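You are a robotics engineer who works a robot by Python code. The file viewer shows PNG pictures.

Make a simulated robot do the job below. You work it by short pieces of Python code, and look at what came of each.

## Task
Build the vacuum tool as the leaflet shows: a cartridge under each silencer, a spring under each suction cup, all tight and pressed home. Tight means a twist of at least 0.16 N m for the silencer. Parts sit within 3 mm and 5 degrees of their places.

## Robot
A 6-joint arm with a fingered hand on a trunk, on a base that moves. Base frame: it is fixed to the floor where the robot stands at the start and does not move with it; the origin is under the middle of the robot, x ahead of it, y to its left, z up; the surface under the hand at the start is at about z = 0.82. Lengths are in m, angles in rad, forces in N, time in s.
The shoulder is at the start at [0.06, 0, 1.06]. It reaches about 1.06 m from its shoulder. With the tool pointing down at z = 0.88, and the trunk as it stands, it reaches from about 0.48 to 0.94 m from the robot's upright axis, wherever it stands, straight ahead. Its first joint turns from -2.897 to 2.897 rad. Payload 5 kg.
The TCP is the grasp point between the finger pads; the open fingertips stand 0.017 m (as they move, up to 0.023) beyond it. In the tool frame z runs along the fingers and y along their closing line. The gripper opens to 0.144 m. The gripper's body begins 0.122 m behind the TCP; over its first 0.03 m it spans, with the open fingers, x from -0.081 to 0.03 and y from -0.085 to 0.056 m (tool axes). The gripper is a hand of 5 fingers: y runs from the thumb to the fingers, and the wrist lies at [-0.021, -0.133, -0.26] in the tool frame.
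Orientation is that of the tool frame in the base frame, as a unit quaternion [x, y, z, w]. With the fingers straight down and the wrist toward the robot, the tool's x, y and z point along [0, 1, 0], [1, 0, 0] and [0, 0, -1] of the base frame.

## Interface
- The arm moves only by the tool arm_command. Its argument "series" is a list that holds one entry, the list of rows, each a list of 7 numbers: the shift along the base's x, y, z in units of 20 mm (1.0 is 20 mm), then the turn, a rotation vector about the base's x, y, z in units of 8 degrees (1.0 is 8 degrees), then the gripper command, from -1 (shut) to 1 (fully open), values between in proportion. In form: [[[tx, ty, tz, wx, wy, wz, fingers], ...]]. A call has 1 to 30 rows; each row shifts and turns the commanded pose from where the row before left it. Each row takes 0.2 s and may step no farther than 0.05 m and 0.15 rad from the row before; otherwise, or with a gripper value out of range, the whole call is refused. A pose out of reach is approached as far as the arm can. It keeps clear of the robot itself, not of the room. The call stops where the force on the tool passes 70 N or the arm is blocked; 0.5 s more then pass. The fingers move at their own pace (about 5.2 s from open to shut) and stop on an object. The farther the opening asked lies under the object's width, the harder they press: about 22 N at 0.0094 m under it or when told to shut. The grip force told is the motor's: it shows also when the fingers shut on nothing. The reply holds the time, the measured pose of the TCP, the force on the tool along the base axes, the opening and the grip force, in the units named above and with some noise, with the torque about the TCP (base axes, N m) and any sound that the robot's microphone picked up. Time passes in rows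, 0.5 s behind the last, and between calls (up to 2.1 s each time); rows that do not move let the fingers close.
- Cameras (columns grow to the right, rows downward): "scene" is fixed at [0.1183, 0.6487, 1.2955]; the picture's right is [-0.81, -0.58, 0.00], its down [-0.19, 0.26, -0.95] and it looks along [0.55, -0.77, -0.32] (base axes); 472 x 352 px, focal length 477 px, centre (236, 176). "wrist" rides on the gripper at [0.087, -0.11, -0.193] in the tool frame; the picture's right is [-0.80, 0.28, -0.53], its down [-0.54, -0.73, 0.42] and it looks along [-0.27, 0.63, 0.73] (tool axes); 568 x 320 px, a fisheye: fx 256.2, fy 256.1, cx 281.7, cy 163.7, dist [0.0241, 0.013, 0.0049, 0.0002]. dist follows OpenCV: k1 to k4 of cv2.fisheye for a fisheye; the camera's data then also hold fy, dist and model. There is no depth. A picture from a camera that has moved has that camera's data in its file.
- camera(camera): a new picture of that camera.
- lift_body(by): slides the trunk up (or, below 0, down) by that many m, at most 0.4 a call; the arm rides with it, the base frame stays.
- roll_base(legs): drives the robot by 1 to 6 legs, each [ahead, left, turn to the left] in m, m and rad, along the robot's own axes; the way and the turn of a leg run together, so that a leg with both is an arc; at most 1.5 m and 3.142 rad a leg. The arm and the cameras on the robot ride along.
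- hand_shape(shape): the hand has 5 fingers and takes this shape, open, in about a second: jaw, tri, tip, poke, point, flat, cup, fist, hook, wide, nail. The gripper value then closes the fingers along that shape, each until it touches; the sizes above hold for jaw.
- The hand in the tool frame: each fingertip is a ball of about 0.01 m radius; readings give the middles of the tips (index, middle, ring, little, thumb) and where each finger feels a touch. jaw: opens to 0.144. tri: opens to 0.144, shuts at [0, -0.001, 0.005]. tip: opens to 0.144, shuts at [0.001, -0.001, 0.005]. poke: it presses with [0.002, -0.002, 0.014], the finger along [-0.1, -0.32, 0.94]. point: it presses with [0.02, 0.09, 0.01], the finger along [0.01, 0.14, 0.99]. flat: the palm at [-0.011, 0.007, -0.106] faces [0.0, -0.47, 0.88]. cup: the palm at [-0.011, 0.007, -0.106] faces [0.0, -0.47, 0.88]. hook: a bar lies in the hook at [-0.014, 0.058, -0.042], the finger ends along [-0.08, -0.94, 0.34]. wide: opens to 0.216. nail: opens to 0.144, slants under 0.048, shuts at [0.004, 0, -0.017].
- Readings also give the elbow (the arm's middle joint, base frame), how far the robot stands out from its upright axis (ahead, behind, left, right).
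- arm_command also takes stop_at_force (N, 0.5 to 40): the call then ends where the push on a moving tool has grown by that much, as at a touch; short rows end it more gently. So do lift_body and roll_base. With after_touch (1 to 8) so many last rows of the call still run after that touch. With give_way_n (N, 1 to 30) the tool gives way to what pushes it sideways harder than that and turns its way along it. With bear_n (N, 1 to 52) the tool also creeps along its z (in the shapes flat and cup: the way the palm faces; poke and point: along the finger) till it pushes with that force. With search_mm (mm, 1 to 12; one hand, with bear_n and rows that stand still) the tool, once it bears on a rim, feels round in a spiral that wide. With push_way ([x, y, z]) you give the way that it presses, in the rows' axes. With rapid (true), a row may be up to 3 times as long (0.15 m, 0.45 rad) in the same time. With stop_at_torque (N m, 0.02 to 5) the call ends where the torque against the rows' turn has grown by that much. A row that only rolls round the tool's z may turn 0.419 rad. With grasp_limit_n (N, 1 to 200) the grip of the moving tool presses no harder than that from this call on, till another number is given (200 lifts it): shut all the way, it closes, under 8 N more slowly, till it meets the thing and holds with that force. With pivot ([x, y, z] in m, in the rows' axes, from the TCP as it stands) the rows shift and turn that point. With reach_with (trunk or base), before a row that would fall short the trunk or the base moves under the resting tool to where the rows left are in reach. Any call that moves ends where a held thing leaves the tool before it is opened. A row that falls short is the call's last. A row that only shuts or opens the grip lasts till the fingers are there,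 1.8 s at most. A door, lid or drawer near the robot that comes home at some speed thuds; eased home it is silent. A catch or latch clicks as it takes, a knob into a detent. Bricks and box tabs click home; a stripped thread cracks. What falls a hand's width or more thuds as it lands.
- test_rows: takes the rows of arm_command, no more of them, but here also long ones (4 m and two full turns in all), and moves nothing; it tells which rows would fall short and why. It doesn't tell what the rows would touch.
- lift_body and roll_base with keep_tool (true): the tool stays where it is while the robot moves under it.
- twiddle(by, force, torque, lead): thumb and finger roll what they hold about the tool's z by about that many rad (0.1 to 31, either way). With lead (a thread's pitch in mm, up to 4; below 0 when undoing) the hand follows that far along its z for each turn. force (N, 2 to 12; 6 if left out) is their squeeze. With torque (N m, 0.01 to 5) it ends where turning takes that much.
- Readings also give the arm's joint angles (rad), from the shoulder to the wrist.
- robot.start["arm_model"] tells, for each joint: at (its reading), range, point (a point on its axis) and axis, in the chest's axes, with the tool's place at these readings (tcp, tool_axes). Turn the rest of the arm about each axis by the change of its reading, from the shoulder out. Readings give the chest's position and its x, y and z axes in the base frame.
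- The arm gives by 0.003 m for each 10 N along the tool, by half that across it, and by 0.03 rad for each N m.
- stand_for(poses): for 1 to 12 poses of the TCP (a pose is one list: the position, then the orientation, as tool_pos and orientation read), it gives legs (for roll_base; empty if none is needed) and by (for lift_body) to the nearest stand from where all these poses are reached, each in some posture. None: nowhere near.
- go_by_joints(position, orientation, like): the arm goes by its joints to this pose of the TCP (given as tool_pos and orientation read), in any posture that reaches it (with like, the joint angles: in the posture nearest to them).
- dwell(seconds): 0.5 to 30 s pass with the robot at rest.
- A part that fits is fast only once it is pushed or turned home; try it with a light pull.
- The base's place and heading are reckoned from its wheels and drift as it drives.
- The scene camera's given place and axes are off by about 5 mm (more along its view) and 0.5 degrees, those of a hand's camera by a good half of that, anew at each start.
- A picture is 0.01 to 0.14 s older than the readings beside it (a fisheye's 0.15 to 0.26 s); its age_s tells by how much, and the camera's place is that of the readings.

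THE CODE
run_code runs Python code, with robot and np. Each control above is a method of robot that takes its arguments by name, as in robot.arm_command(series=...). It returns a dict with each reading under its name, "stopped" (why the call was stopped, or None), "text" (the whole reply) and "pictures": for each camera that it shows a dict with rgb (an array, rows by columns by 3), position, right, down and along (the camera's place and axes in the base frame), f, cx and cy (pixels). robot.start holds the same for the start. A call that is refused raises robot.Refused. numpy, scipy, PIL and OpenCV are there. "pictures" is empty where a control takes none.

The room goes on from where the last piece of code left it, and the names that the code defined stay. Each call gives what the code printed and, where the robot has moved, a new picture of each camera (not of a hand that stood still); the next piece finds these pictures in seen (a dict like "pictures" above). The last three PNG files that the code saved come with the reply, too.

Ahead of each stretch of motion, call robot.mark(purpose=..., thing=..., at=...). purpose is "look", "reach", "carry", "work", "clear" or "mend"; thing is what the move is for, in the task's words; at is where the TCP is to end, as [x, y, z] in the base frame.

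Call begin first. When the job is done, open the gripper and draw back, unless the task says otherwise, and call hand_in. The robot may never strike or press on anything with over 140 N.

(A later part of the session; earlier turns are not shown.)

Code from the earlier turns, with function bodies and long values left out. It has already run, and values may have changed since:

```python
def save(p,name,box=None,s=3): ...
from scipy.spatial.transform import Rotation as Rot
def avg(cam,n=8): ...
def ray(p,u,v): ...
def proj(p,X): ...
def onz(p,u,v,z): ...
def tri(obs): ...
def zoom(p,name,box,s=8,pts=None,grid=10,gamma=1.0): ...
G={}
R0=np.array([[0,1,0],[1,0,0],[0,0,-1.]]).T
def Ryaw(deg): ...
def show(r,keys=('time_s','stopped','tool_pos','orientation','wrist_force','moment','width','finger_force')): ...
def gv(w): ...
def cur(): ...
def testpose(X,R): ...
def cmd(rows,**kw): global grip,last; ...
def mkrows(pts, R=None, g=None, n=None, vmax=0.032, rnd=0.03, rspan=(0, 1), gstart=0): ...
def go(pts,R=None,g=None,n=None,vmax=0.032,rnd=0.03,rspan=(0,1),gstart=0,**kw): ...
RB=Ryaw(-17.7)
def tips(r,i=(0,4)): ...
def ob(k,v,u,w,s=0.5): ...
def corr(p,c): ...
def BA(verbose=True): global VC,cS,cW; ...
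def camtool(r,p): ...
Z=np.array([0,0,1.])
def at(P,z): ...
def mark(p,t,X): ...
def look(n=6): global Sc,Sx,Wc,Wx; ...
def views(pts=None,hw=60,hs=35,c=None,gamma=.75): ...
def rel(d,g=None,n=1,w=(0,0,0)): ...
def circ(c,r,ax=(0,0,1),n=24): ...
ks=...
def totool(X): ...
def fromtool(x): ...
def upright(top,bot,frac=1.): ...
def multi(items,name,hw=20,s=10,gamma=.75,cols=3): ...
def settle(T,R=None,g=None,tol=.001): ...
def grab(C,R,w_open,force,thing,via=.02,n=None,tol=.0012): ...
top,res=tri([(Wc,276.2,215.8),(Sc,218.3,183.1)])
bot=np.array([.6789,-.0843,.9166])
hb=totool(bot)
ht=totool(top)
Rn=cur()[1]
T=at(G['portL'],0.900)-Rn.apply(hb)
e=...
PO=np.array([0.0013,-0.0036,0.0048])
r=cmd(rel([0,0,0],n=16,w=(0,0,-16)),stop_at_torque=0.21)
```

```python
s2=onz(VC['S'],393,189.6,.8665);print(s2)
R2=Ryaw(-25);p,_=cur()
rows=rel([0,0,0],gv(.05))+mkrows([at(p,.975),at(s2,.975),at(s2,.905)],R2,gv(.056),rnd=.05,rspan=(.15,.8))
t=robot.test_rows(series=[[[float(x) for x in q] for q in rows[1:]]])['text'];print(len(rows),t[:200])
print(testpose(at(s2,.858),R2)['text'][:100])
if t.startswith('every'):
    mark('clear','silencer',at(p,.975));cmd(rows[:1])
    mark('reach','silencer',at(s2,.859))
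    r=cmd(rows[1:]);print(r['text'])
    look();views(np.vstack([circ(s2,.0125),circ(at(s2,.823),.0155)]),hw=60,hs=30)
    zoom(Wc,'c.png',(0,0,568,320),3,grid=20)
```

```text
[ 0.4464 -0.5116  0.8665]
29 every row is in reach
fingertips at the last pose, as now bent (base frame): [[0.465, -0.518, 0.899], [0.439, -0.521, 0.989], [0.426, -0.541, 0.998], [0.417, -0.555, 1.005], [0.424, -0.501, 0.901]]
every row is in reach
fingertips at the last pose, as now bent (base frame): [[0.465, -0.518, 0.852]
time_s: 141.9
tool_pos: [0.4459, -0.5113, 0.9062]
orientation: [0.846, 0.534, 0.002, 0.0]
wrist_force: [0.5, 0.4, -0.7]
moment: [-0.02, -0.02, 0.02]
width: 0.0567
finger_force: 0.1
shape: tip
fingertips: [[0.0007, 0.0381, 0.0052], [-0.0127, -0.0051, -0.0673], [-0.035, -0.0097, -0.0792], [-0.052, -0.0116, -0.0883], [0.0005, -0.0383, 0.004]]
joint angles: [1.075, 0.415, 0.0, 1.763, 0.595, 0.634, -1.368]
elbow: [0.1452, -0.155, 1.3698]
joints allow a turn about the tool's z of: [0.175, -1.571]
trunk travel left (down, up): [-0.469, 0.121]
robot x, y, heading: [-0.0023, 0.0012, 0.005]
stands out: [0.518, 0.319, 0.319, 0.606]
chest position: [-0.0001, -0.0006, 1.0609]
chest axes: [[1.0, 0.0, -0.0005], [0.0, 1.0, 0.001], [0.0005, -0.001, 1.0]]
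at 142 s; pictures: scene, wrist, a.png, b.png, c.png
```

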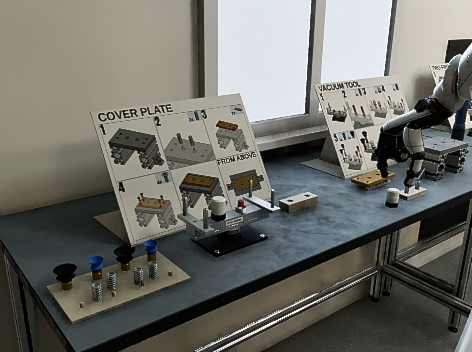

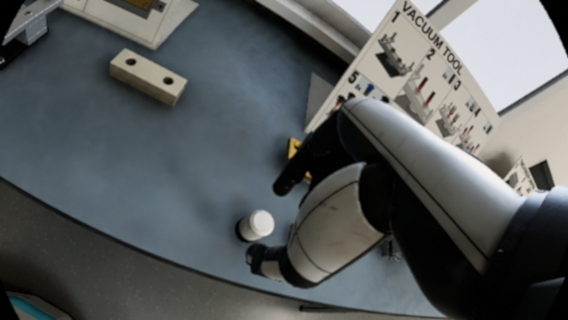

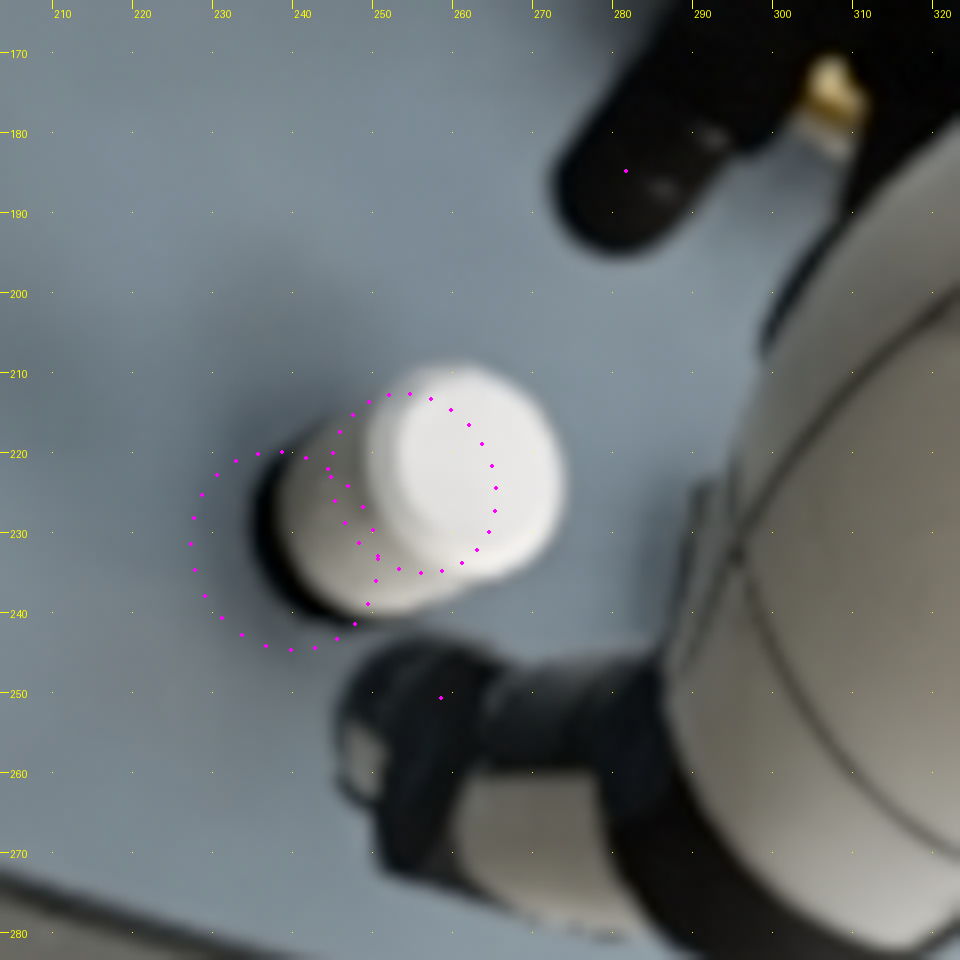

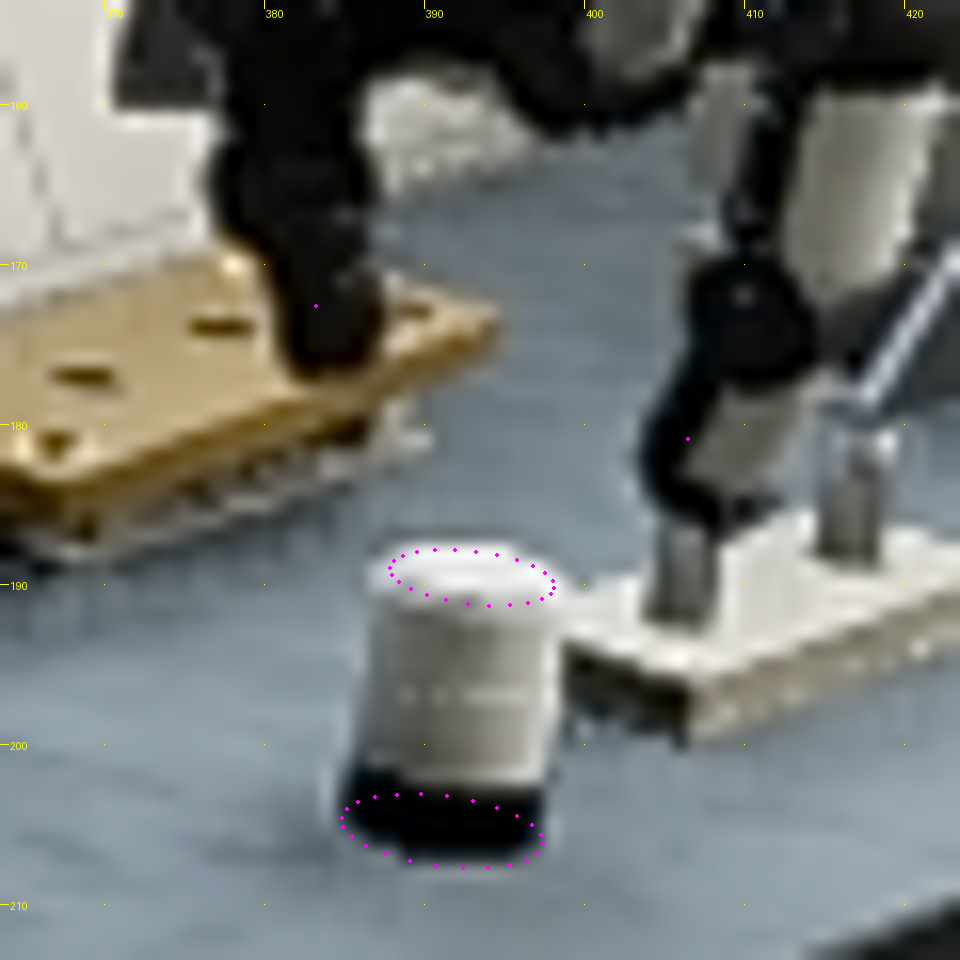

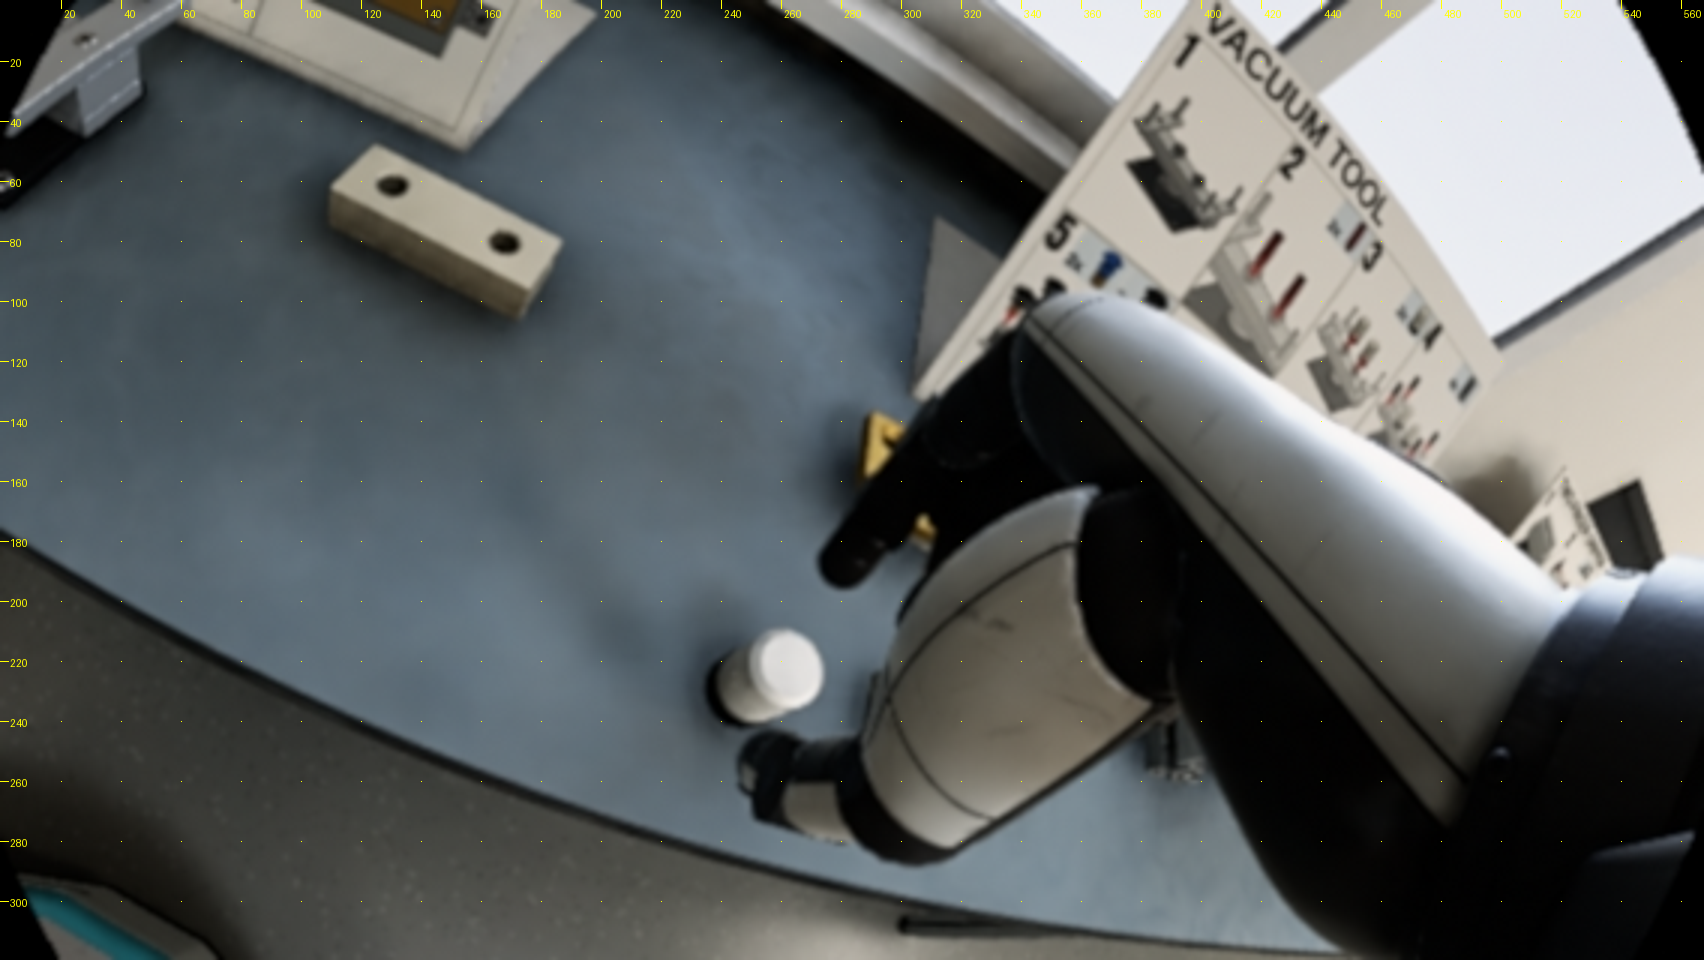

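```python
WL=Wx
s2,res=tri([(Wc,263.2,220.6),(Sc,392.7,189.3)]);print(s2,res,onz(Wc,263.2,220.6,.8665))
s2=(s2+onz(Wc,263.2,220.6,.8665))/2
ok=grab(at(s2,.854),R2,.046,12,'silencer')
look();views(np.vstack([circ(s2,.0125),circ(at(s2,.823),.0155)]),hw=50,hs=25)
zoom(WL,'c.png',(330,0,510,160),7,grid=0)
```

```text
[ 0.4513 -0.5237  0.8627] [array([0.1, 0.5]), array([-0.2, -0.1])] [ 0.4508 -0.5215  0.8665]
{'time_s': 143.2, 'stopped': None, 'tool_pos': [0.4565, -0.5271, 0.859], 'orientation': [0.842, 0.539, -0.002, 0.0], 'wrist_force': [0.0, -0.5, 0.4], 'moment': [0.02, 0.02, 0.03], 'width': 0.0431, 'finger_force': 0.0}
err [-0.0027  0.0018 -0.0002] tips [0.     0.0332 0.0062] [ 0.0005 -0.0345  0.0045]
{'time_s': 144.9, 'stopped': None, 'tool_pos': [0.454, -0.5244, 0.8578], 'orientation': [0.843, 0.538, -0.002, 0.0], 'wrist_force': [0.1, -0.3, -0.3], 'moment': [-0.02, 0.01, 0.0], 'width': 0.0246, 'finger_force': 12.3}
[0.0003, 0.0209, 0.0062] [0.0003, -0.0232, 0.0035] [[0.0001, 0.0148, 0.0054], None, None, None, [0.0017, -0.0156, 0.0037]] obj in tool [ 0.0004 -0.0034  0.0038]
at 145 s; pictures: scene, wrist, a.png, b.png, c.png
```

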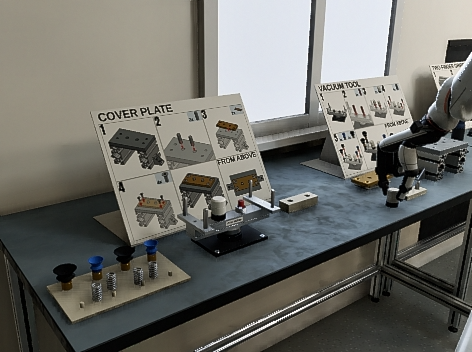

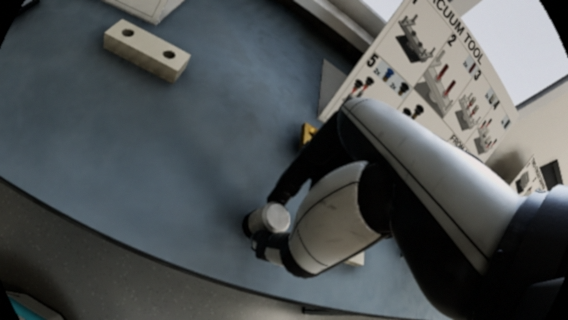

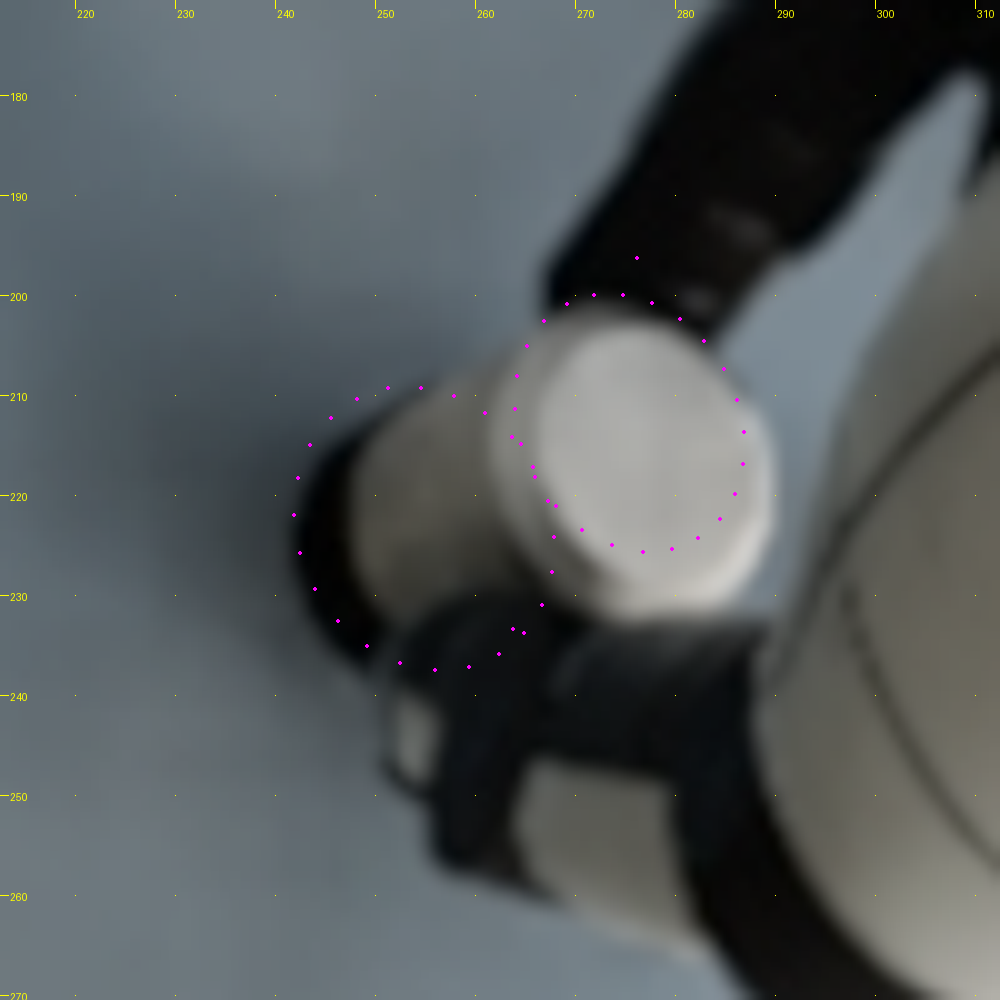

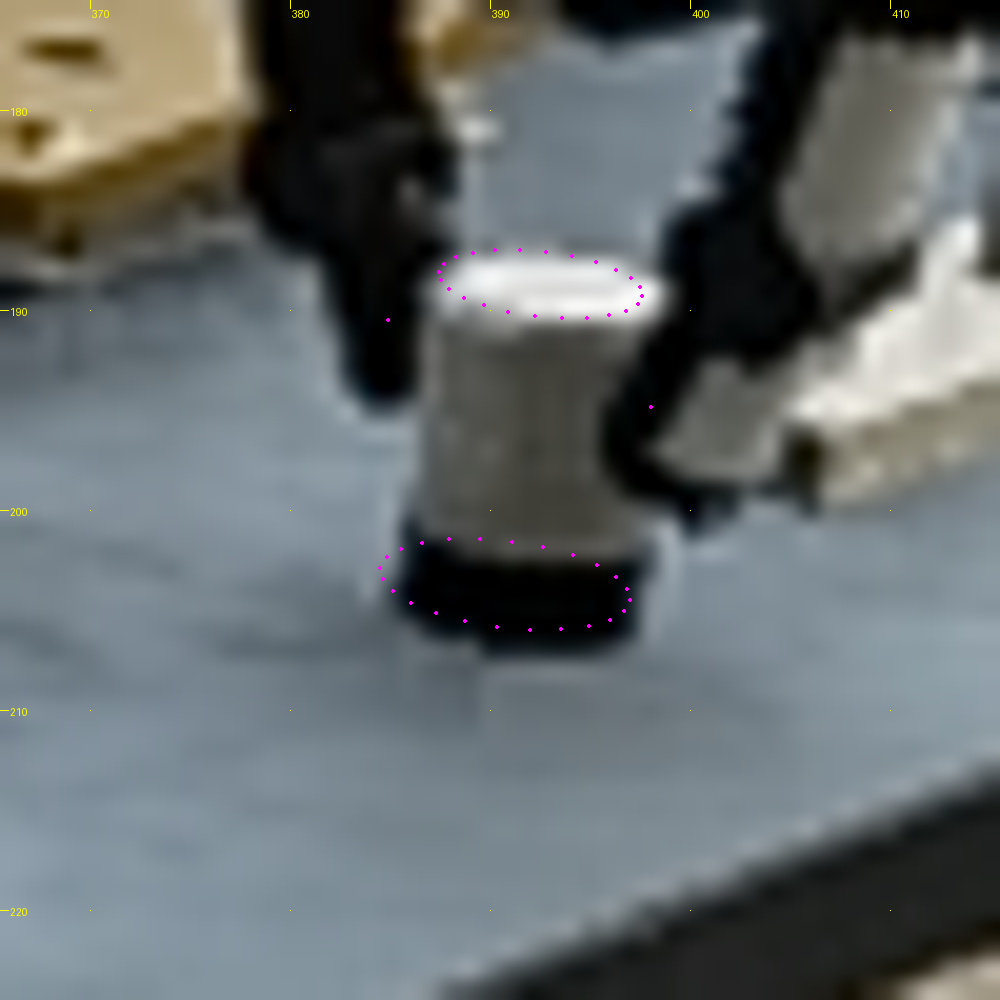

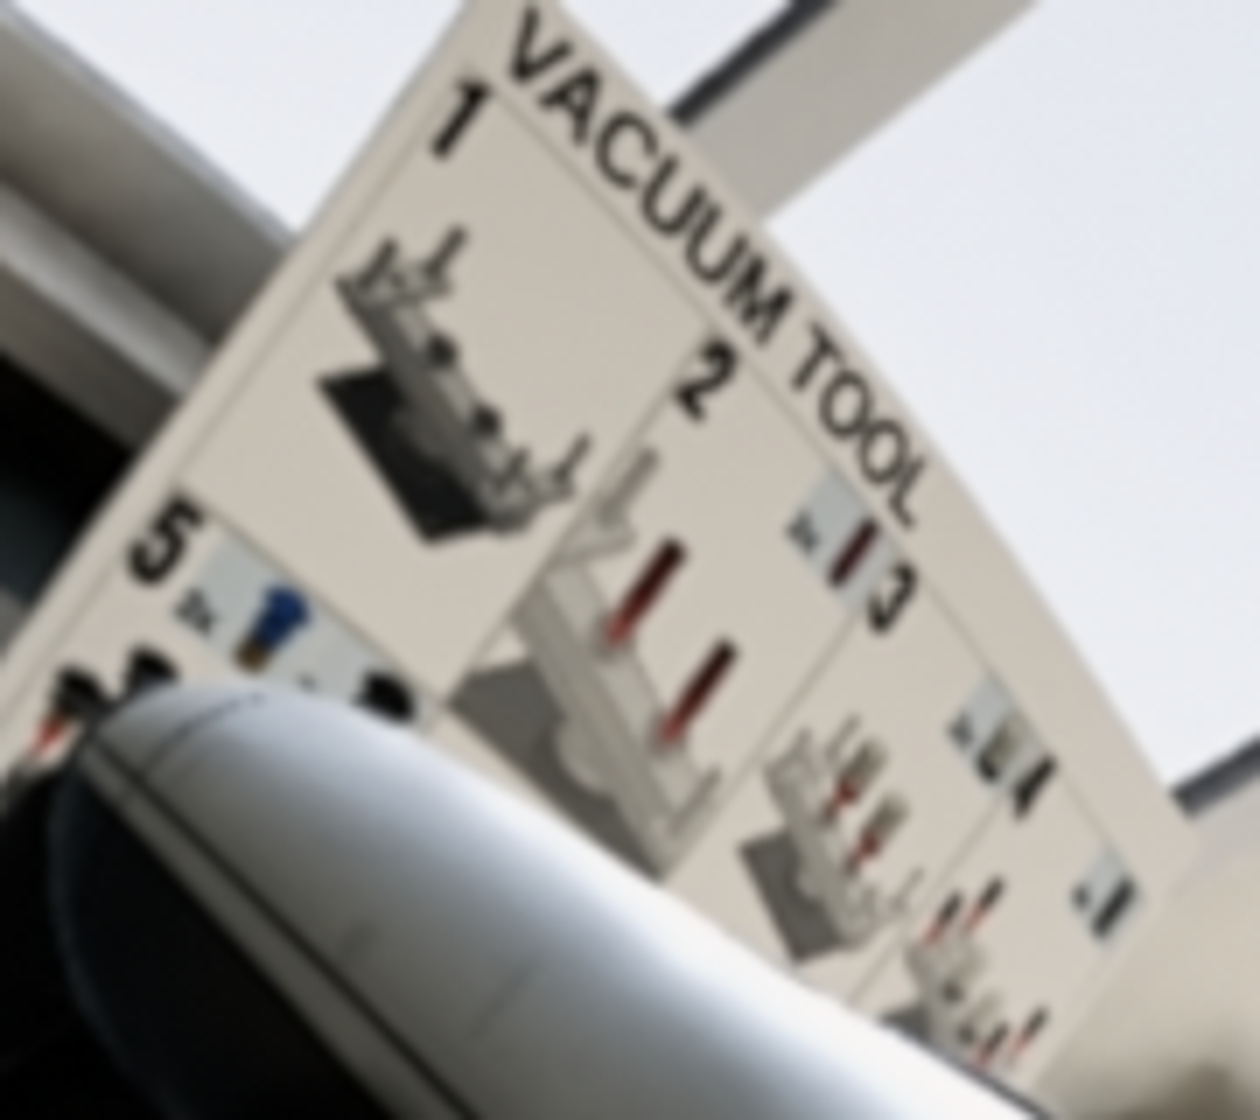

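```python
p,_=cur()
hb=np.array([0.0003,-.0045,.036]);ht=np.array([0.0,-.005,-.0075])
T=at(G['portR'],.9165)-RB.apply(hb)
mark('carry','silencer',T)
r=go([at(p,.95),at(T+(p-T)*.5,.988),at(T,.988),T],RB,rnd=.06,rspan=(.15,.8));print(r['text'])
look();views(np.vstack([circ(fromtool(ht),.0125),circ(fromtool(hb),.0155),circ(G['portR'],.0115)]),hw=50,hs=28)
print(proj(Wc,fromtool(ht)),proj(Wc,fromtool(hb)),proj(Sc,fromtool(ht)),proj(Sc,fromtool(hb)),fromtool(hb),G['portR'])
```

```text
{'time_s': 151.2, 'stopped': None, 'tool_pos': [0.6658, -0.1435, 0.9526], 'orientation': [0.807, 0.591, 0.002, -0.001], 'wrist_force': [0.3, 0.1, -0.2], 'moment': [0.0, -0.05, 0.0], 'width': 0.0246, 'finger_force': 11.9}
time_s: 151.2
tool_pos: [0.6658, -0.1435, 0.9526]
orientation: [0.807, 0.591, 0.002, -0.001]
wrist_force: [0.3, 0.1, -0.2]
moment: [0.0, -0.05, 0.0]
width: 0.0246
finger_force: 11.9
shape: tip
fingertips: [[0.0003, 0.0209, 0.0062], [-0.012, -0.0024, -0.0831], [-0.0353, -0.0071, -0.0933], [-0.0522, -0.0087, -0.1004], [0.0003, -0.0232, 0.0035]]
touch: [[0.0002, 0.014, 0.0068], -, -, -, [0.0004, -0.0146, 0.0036]]
joint angles: [0.26, 0.225, 0.0, 1.901, -0.175, 0.429, -0.007]
elbow: [0.1715, -0.0277, 1.3978]
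joints allow a turn about the tool's z of: [0.0, 0.0]
trunk travel left (down, up): [-0.469, 0.121]
robot x, y, heading: [-0.0023, 0.0012, 0.005]
stands out: [0.727, 0.319, 0.319, 0.319]
chest position: [0.0013, -0.0004, 1.0596]
chest axes: [[1.0, 0.0, -0.001], [0.0, 1.0, 0.0], [0.001, 0.0, 1.0]]
[276.6578 215.9917] [255.1422 226.1834] [241.1647 177.173 ] [240.672  196.2011] [ 0.6617 -0.1417  0.9166] [ 0.6628 -0.1422  0.8947]
at 151 s; pictures: scene, wrist, a.png, b.png
```

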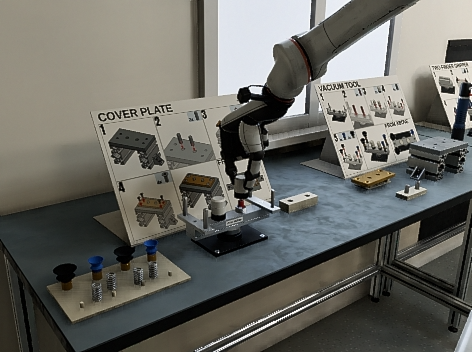

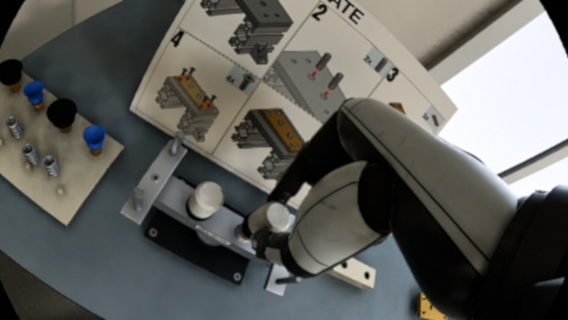

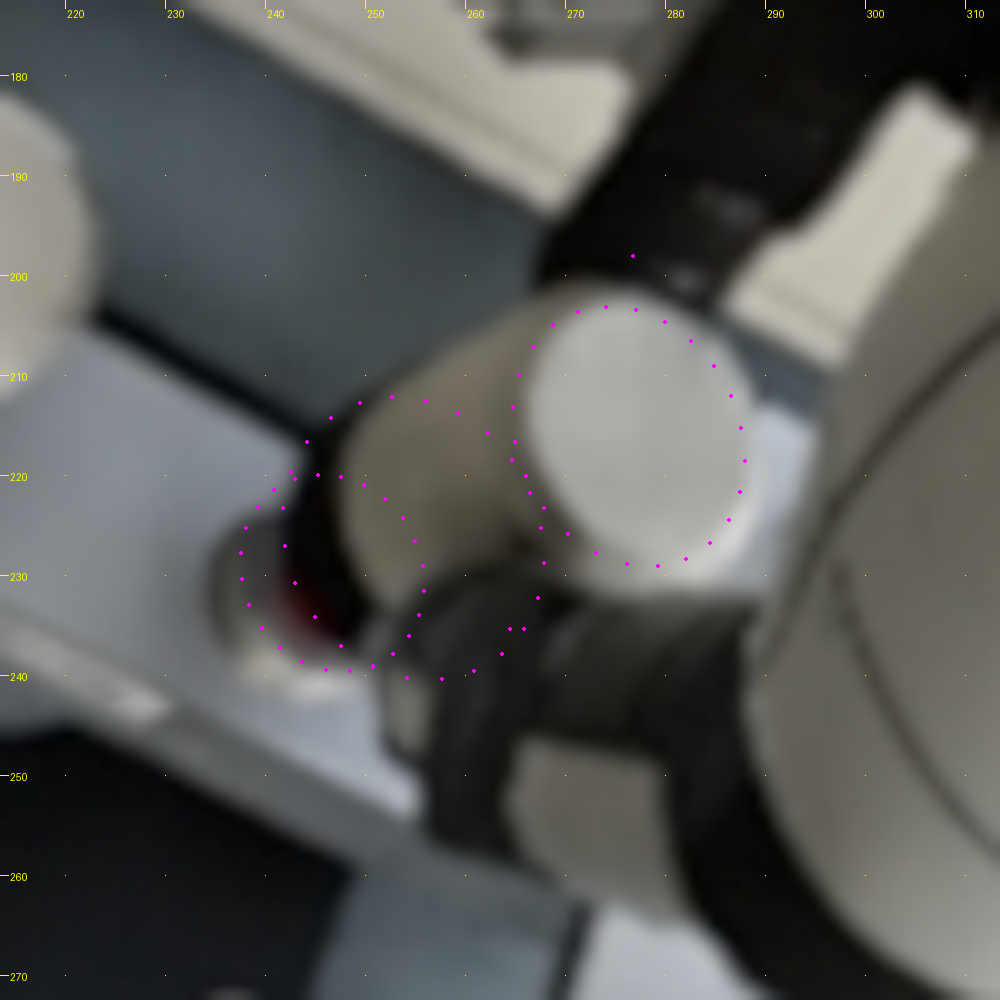

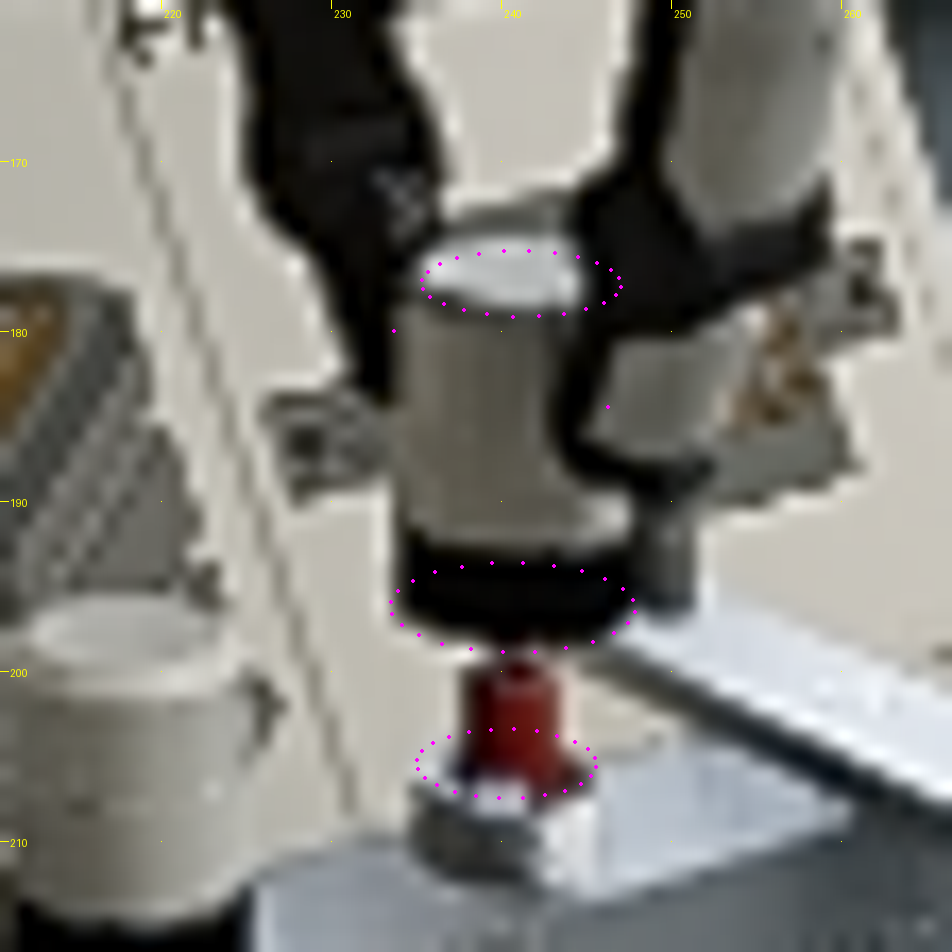

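```python
hb=np.array([0.0001,-.0043,.0352]);Rn=cur()[1]
T=at(G['portR'],0.899)-Rn.apply(hb)
mark('carry','silencer',T-.012*Z)
r=go([T],None,n=3);e=G['portR']-fromtool(hb);print(fromtool(hb),e)
e[2]=0
if np.linalg.norm(e)<0.001: e*=0
r=cmd(rel(e*.6+[0,0,-.002])+rel([0,0,-.016],n=8),stop_at_force=4);print(r['text']);print(fromtool(hb),fromtool(ht))
look();views(np.vstack([circ(at(G['portR'],.9305),.0125),circ(at(G['portR'],.887),.0155)]),hw=50,hs=28)
```

```text
{'time_s': 152.3, 'stopped': None, 'tool_pos': [0.6664, -0.1437, 0.9348], 'orientation': [0.807, 0.591, 0.002, -0.001], 'wrist_force': [-0.1, 0.0, -0.1], 'moment': [-0.03, 0.0, 0.0], 'width': 0.0246, 'finger_force': 11.6}
[ 0.6624 -0.1422  0.8996] [ 0.0004 -0.     -0.0049]
time_s: 154.5
tool_pos: [0.6667, -0.1429, 0.9212]
orientation: [0.807, 0.591, 0.003, -0.001]
wrist_force: [1.4, -1.6, 1.1]
moment: [-0.04, -0.04, 0.0]
width: 0.0254
finger_force: 12.5
shape: tip
fingertips: [[0.001, 0.0214, 0.0057], [-0.012, -0.0024, -0.0831], [-0.0357, -0.0065, -0.0931], [-0.0522, -0.0087, -0.1004], [0.0003, -0.0232, 0.0035]]
touch: [[0.0016, 0.0139, 0.0067], -, -, -, [0.0007, -0.0154, 0.0041]]
joint angles: [0.258, 0.271, 0.0, 1.925, -0.173, 0.347, 0.033]
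elbow: [0.1884, -0.0325, 1.3913]
joints allow a turn about the tool's z of: [0.0, 0.0]
trunk travel left (down, up): [-0.469, 0.121]
robot x, y, heading: [-0.0023, 0.0012, 0.005]
stands out: [0.729, 0.319, 0.319, 0.319]
chest position: [0.0014, -0.0006, 1.0596]
chest axes: [[1.0, -0.0001, -0.0011], [0.0001, 1.0, 0.0001], [0.0011, -0.0001, 1.0]]
stopped in row 9: the force on the tool changed by as much as was asked; the commanded pose now lies on the row's line, as far along as the tool got
[ 0.6628 -0.1413  0.886 ] [ 0.6619 -0.1414  0.9287]
at 154 s; pictures: scene, wrist, a.png, b.png
```

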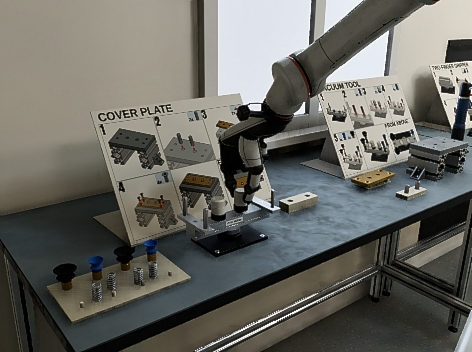

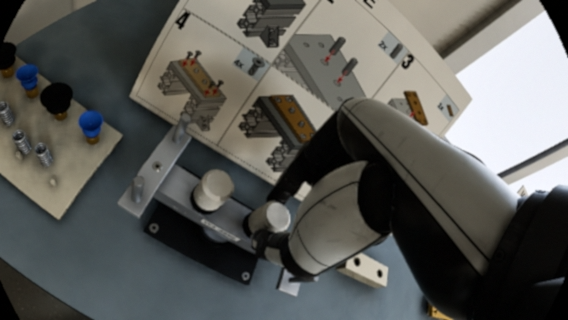

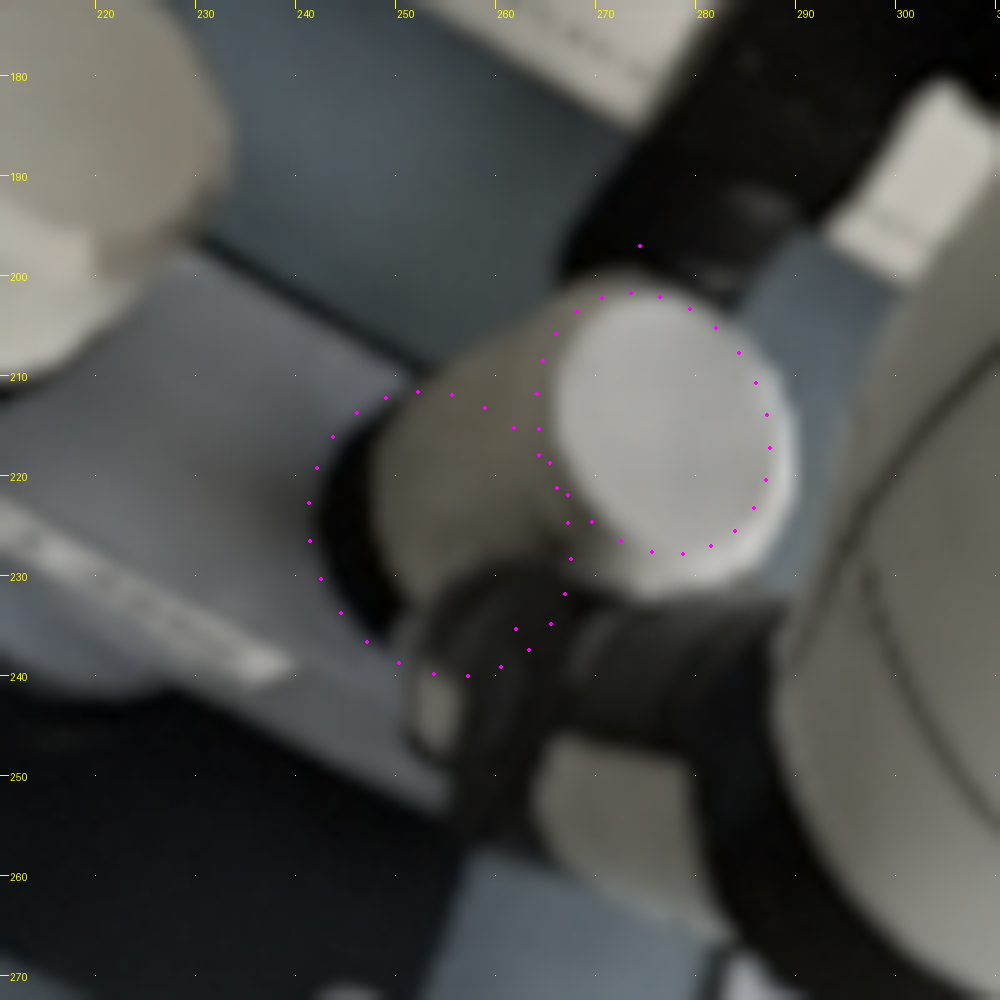

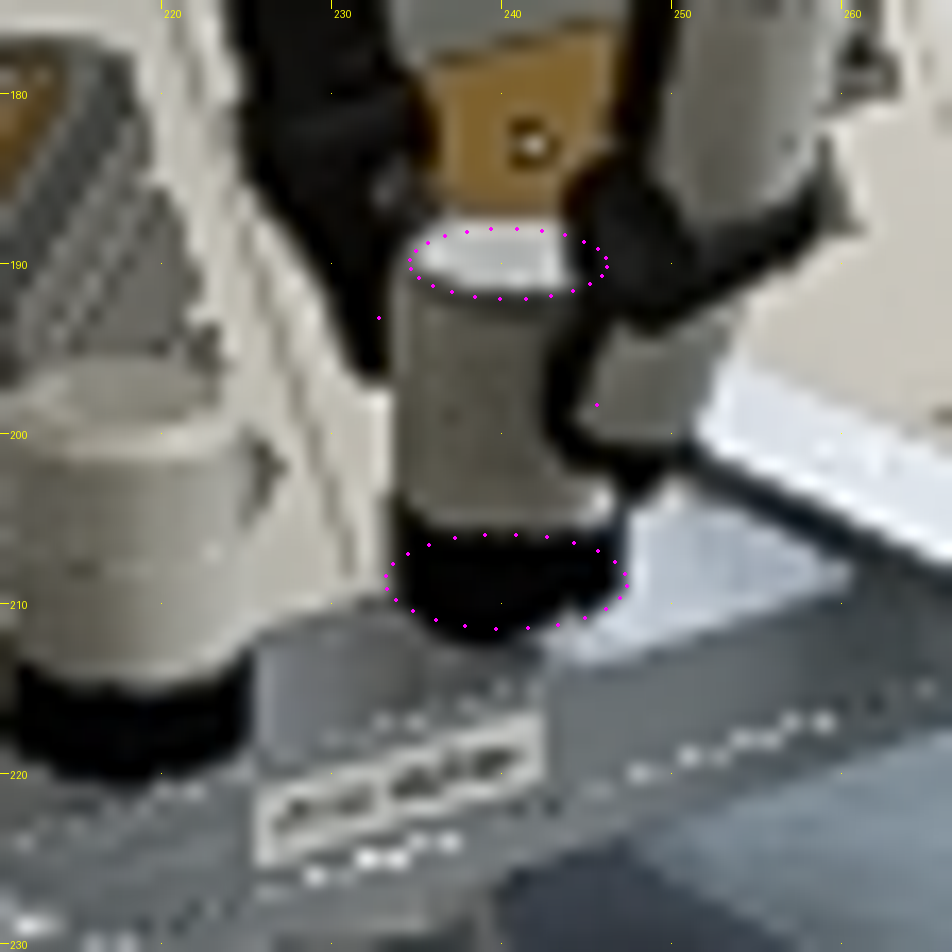

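```python
mark('work','silencer',cur()[0]-.004*Z)
r=robot.twiddle(by=20,force=10,torque=0.14,lead=1.7);last=r;print(r['text'])
look();views(np.vstack([circ(at(G['portR'],.9265),.0125),circ(at(G['portR'],.883),.0155)]),hw=50,hs=28)
```

```text
time_s: 192.4
tool_pos: [0.6669, -0.144, 0.918]
orientation: [0.807, 0.591, 0.002, -0.002]
wrist_force: [-0.6, 0.1, -0.4]
moment: [-0.02, 0.0, -0.01]
width: 0.0337
finger_force: 0.0
shape: tip
fingertips: [[0.0005, 0.0264, 0.0058], [-0.0118, -0.0044, -0.0719], [-0.0361, -0.0076, -0.0835], [-0.0522, -0.01, -0.0927], [0.0005, -0.0279, 0.0044]]
joint angles: [0.258, 0.276, 0.0, 1.929, -0.169, 0.339, 0.037]
elbow: [0.1908, -0.0356, 1.3886]
trunk travel left (down, up): [-0.469, 0.121]
robot x, y, heading: [-0.0023, 0.0011, 0.005]
stands out: [0.731, 0.319, 0.319, 0.319]
chest position: [0.0013, -0.0005, 1.0596]
chest axes: [[1.0, -0.0002, -0.0011], [0.0002, 1.0, 0.0], [0.0011, 0.0, 1.0]]
fingers rolled: 15.499
strokes: 19
stopped: the twist at the wrist rose to the torque asked for
at 192 s; pictures: scene, wrist, a.png, b.png
```

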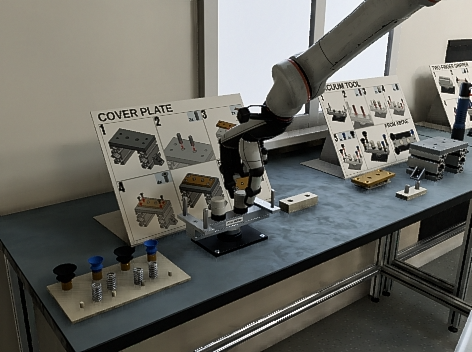

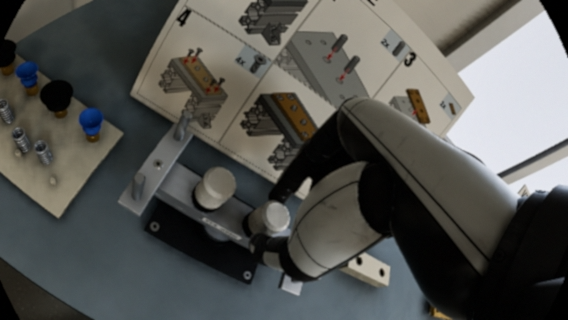

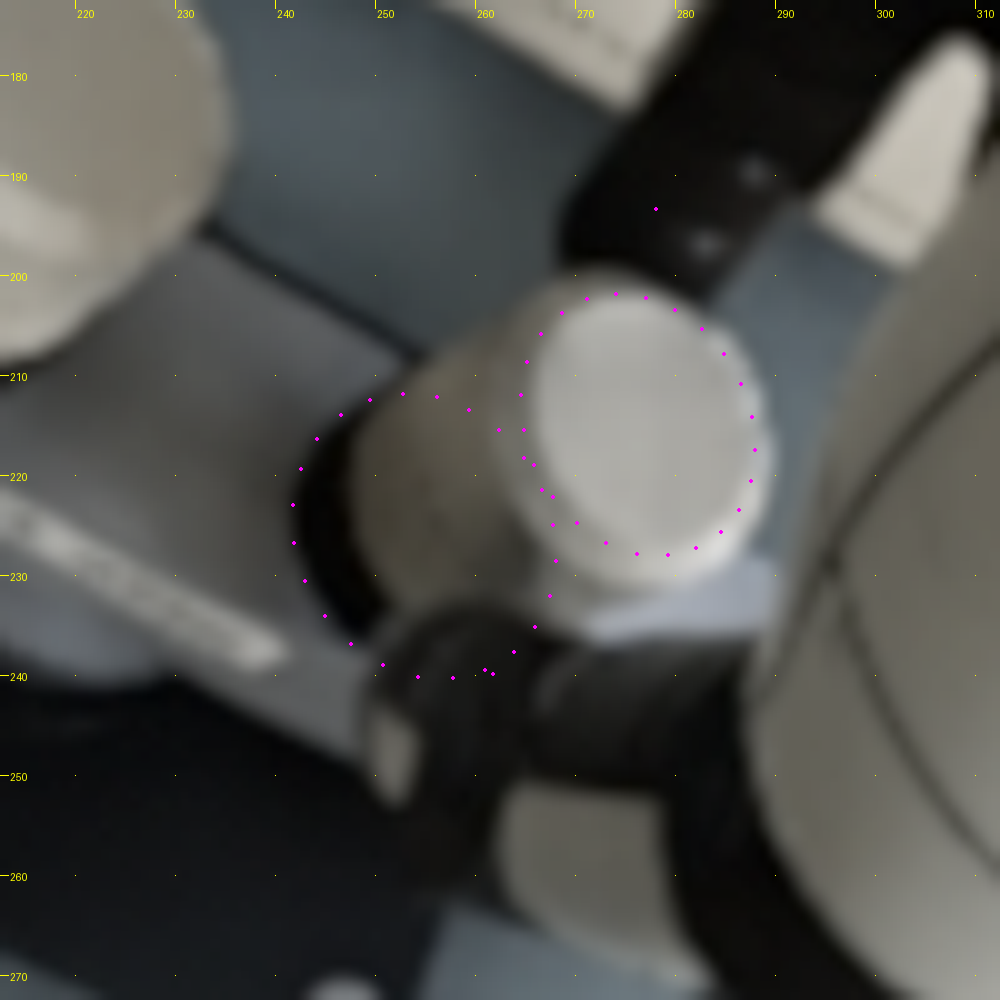

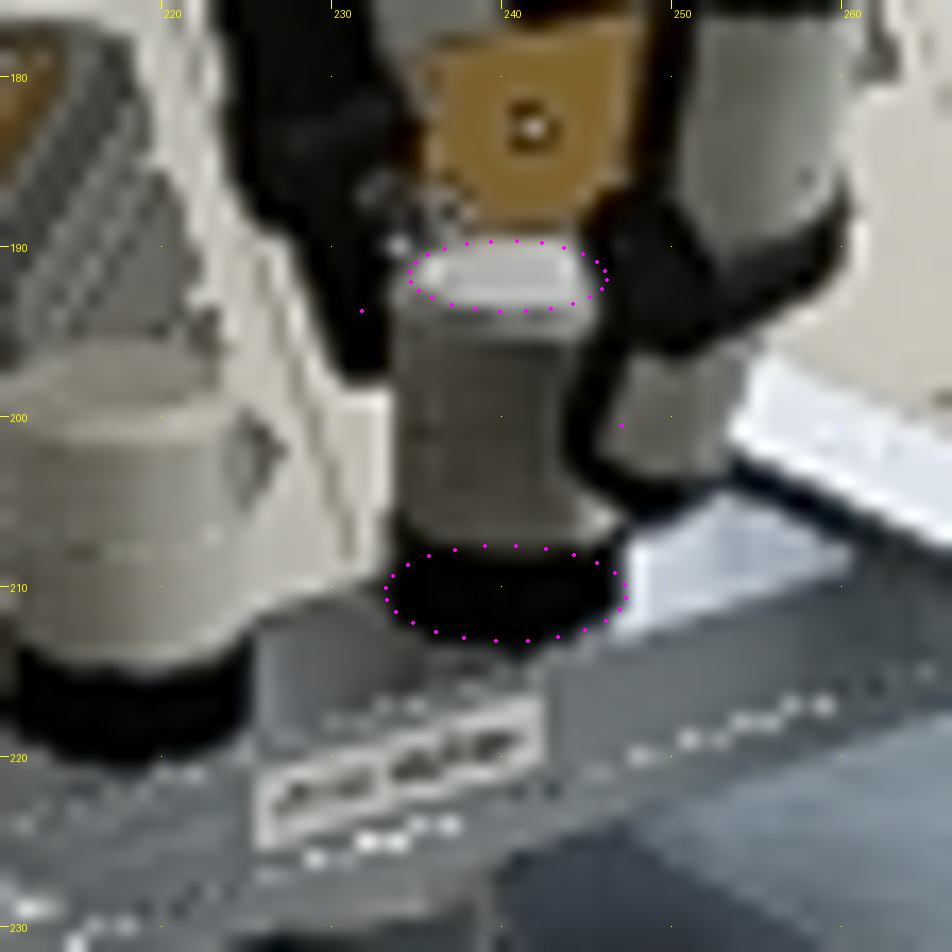

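```python
mark('work','silencer',cur()[0])
r=cmd(rel([0,0,0],-1),grasp_limit_n=20);show(r)
r=cmd(rel([0,0,0],n=25,w=(0,0,-25)),stop_at_torque=0.21);print(r['text']);print((cur()[1]*Rot.from_matrix(R0).inv()).as_rotvec(degrees=True))
```

```text
{'time_s': 193.8, 'stopped': None, 'tool_pos': [0.6673, -0.1441, 0.9175], 'orientation': [0.807, 0.591, 0.003, -0.001], 'wrist_force': [1.9, -0.4, -0.2], 'moment': [-0.03, -0.07, -0.04], 'width': 0.0244, 'finger_force': 20.7}
time_s: 197.1
tool_pos: [0.6682, -0.1423, 0.9179]
orientation: [0.85, 0.527, 0.002, 0.003]
wrist_force: [2.1, 1.8, 1.0]
moment: [0.01, 0.01, 0.26]
width: 0.0235
finger_force: 19.8
shape: tip
fingertips: [[-0.0003, 0.0207, 0.0059], [-0.0121, -0.0031, -0.0844], [-0.0354, -0.0055, -0.0919], [-0.0518, -0.008, -0.1], [-0.0014, -0.0241, 0.0041]]
touch: [[0.0001, 0.0142, 0.0046], -, -, -, [-0.0022, -0.0158, 0.0042]]
joint angles: [0.211, 0.276, 0.0, 1.932, -0.576, 0.382, 0.56]
elbow: [0.1862, -0.0237, 1.3899]
joints allow a turn about the tool's z of: [2.443, 0.0]
trunk travel left (down, up): [-0.469, 0.121]
robot x, y, heading: [-0.0023, 0.0012, 0.005]
stands out: [0.728, 0.319, 0.319, 0.319]
chest position: [0.0016, -0.0002, 1.0596]
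chest axes: [[1.0, 0.0, -0.0013], [0.0, 1.0, -0.0002], [0.0013, 0.0002, 1.0]]
stopped in row 11: the torque grew by the amount asked; the commanded pose is now the measured one
[ -0.0817  -0.4087 -26.4021]
at 197 s; pictures: scene, wrist
```

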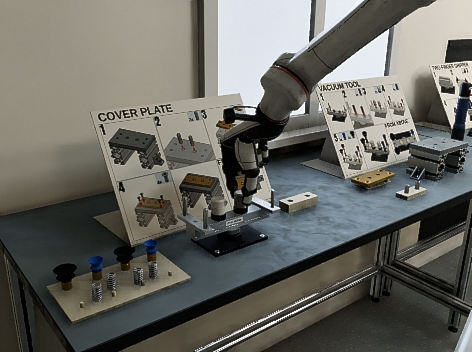

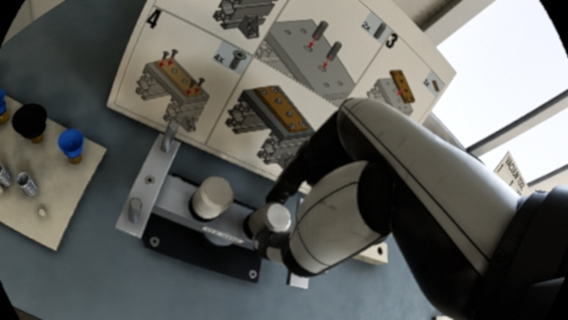

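```python
RS=Ryaw(-12);p,_=cur()
mark('clear','silencer',at(p,.975));cmd(rel([0,0,0],gv(.05)))
T=at(G['s4'],.882)-RS.apply(PO)
rows=mkrows([at(p,.975),at(T,.975),T],RS,gv(.034),rnd=.05,rspan=(.15,.8),gstart=.3)
t=robot.test_rows(series=[[[float(x) for x in q] for q in rows]])['text'];print(len(rows),t[:100])
if t.startswith('every'):
    mark('reach','spring',at(T,.854))
    r=cmd(rows);print(r['text'])
    look();views(np.vstack([circ(G[k],.0075) for k in('s4','s3')]+[circ(at(G[k],.828),.0075) for k in('s4','s3')]),hw=50,hs=35,c=G['s4'])
    zoom(Wc,'c.png',(60,60,320,280),5,proj(Wc,np.array([G[k] for k in ks])),gamma=.7)
```

```text
17 every row is in reach
fingertips at the last pose, as now bent (base frame): [[0.729, 0.091, 0.88], 
time_s: 202.6
tool_pos: [0.6928, 0.099, 0.8862]
orientation: [0.777, 0.629, 0.0, 0.0]
wrist_force: [-0.9, -0.3, 0.5]
moment: [-0.02, 0.03, 0.02]
width: 0.0342
finger_force: 0.1
shape: tip
fingertips: [[0.0009, 0.0262, 0.0055], [-0.0133, -0.0057, -0.0669], [-0.0353, -0.0102, -0.0783], [-0.0513, -0.0114, -0.0883], [0.0002, -0.0277, 0.0048]]
joint angles: [-0.208, 0.372, 0.0, 1.881, -0.843, 0.433, 0.927]
elbow: [0.2236, 0.0362, 1.376]
joints allow a turn about the tool's z of: [2.269, 0.0]
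trunk travel left (down, up): [-0.469, 0.121]
robot x, y, heading: [-0.0023, 0.0012, 0.005]
stands out: [0.759, 0.319, 0.319, 0.319]
chest position: [0.0007, 0.001, 1.0603]
chest axes: [[1.0, 0.0, -0.0012], [0.0, 1.0, -0.0007], [0.0012, 0.0007, 1.0]]
at 203 s; pictures: scene, wrist, a.png, b.png, c.png
```

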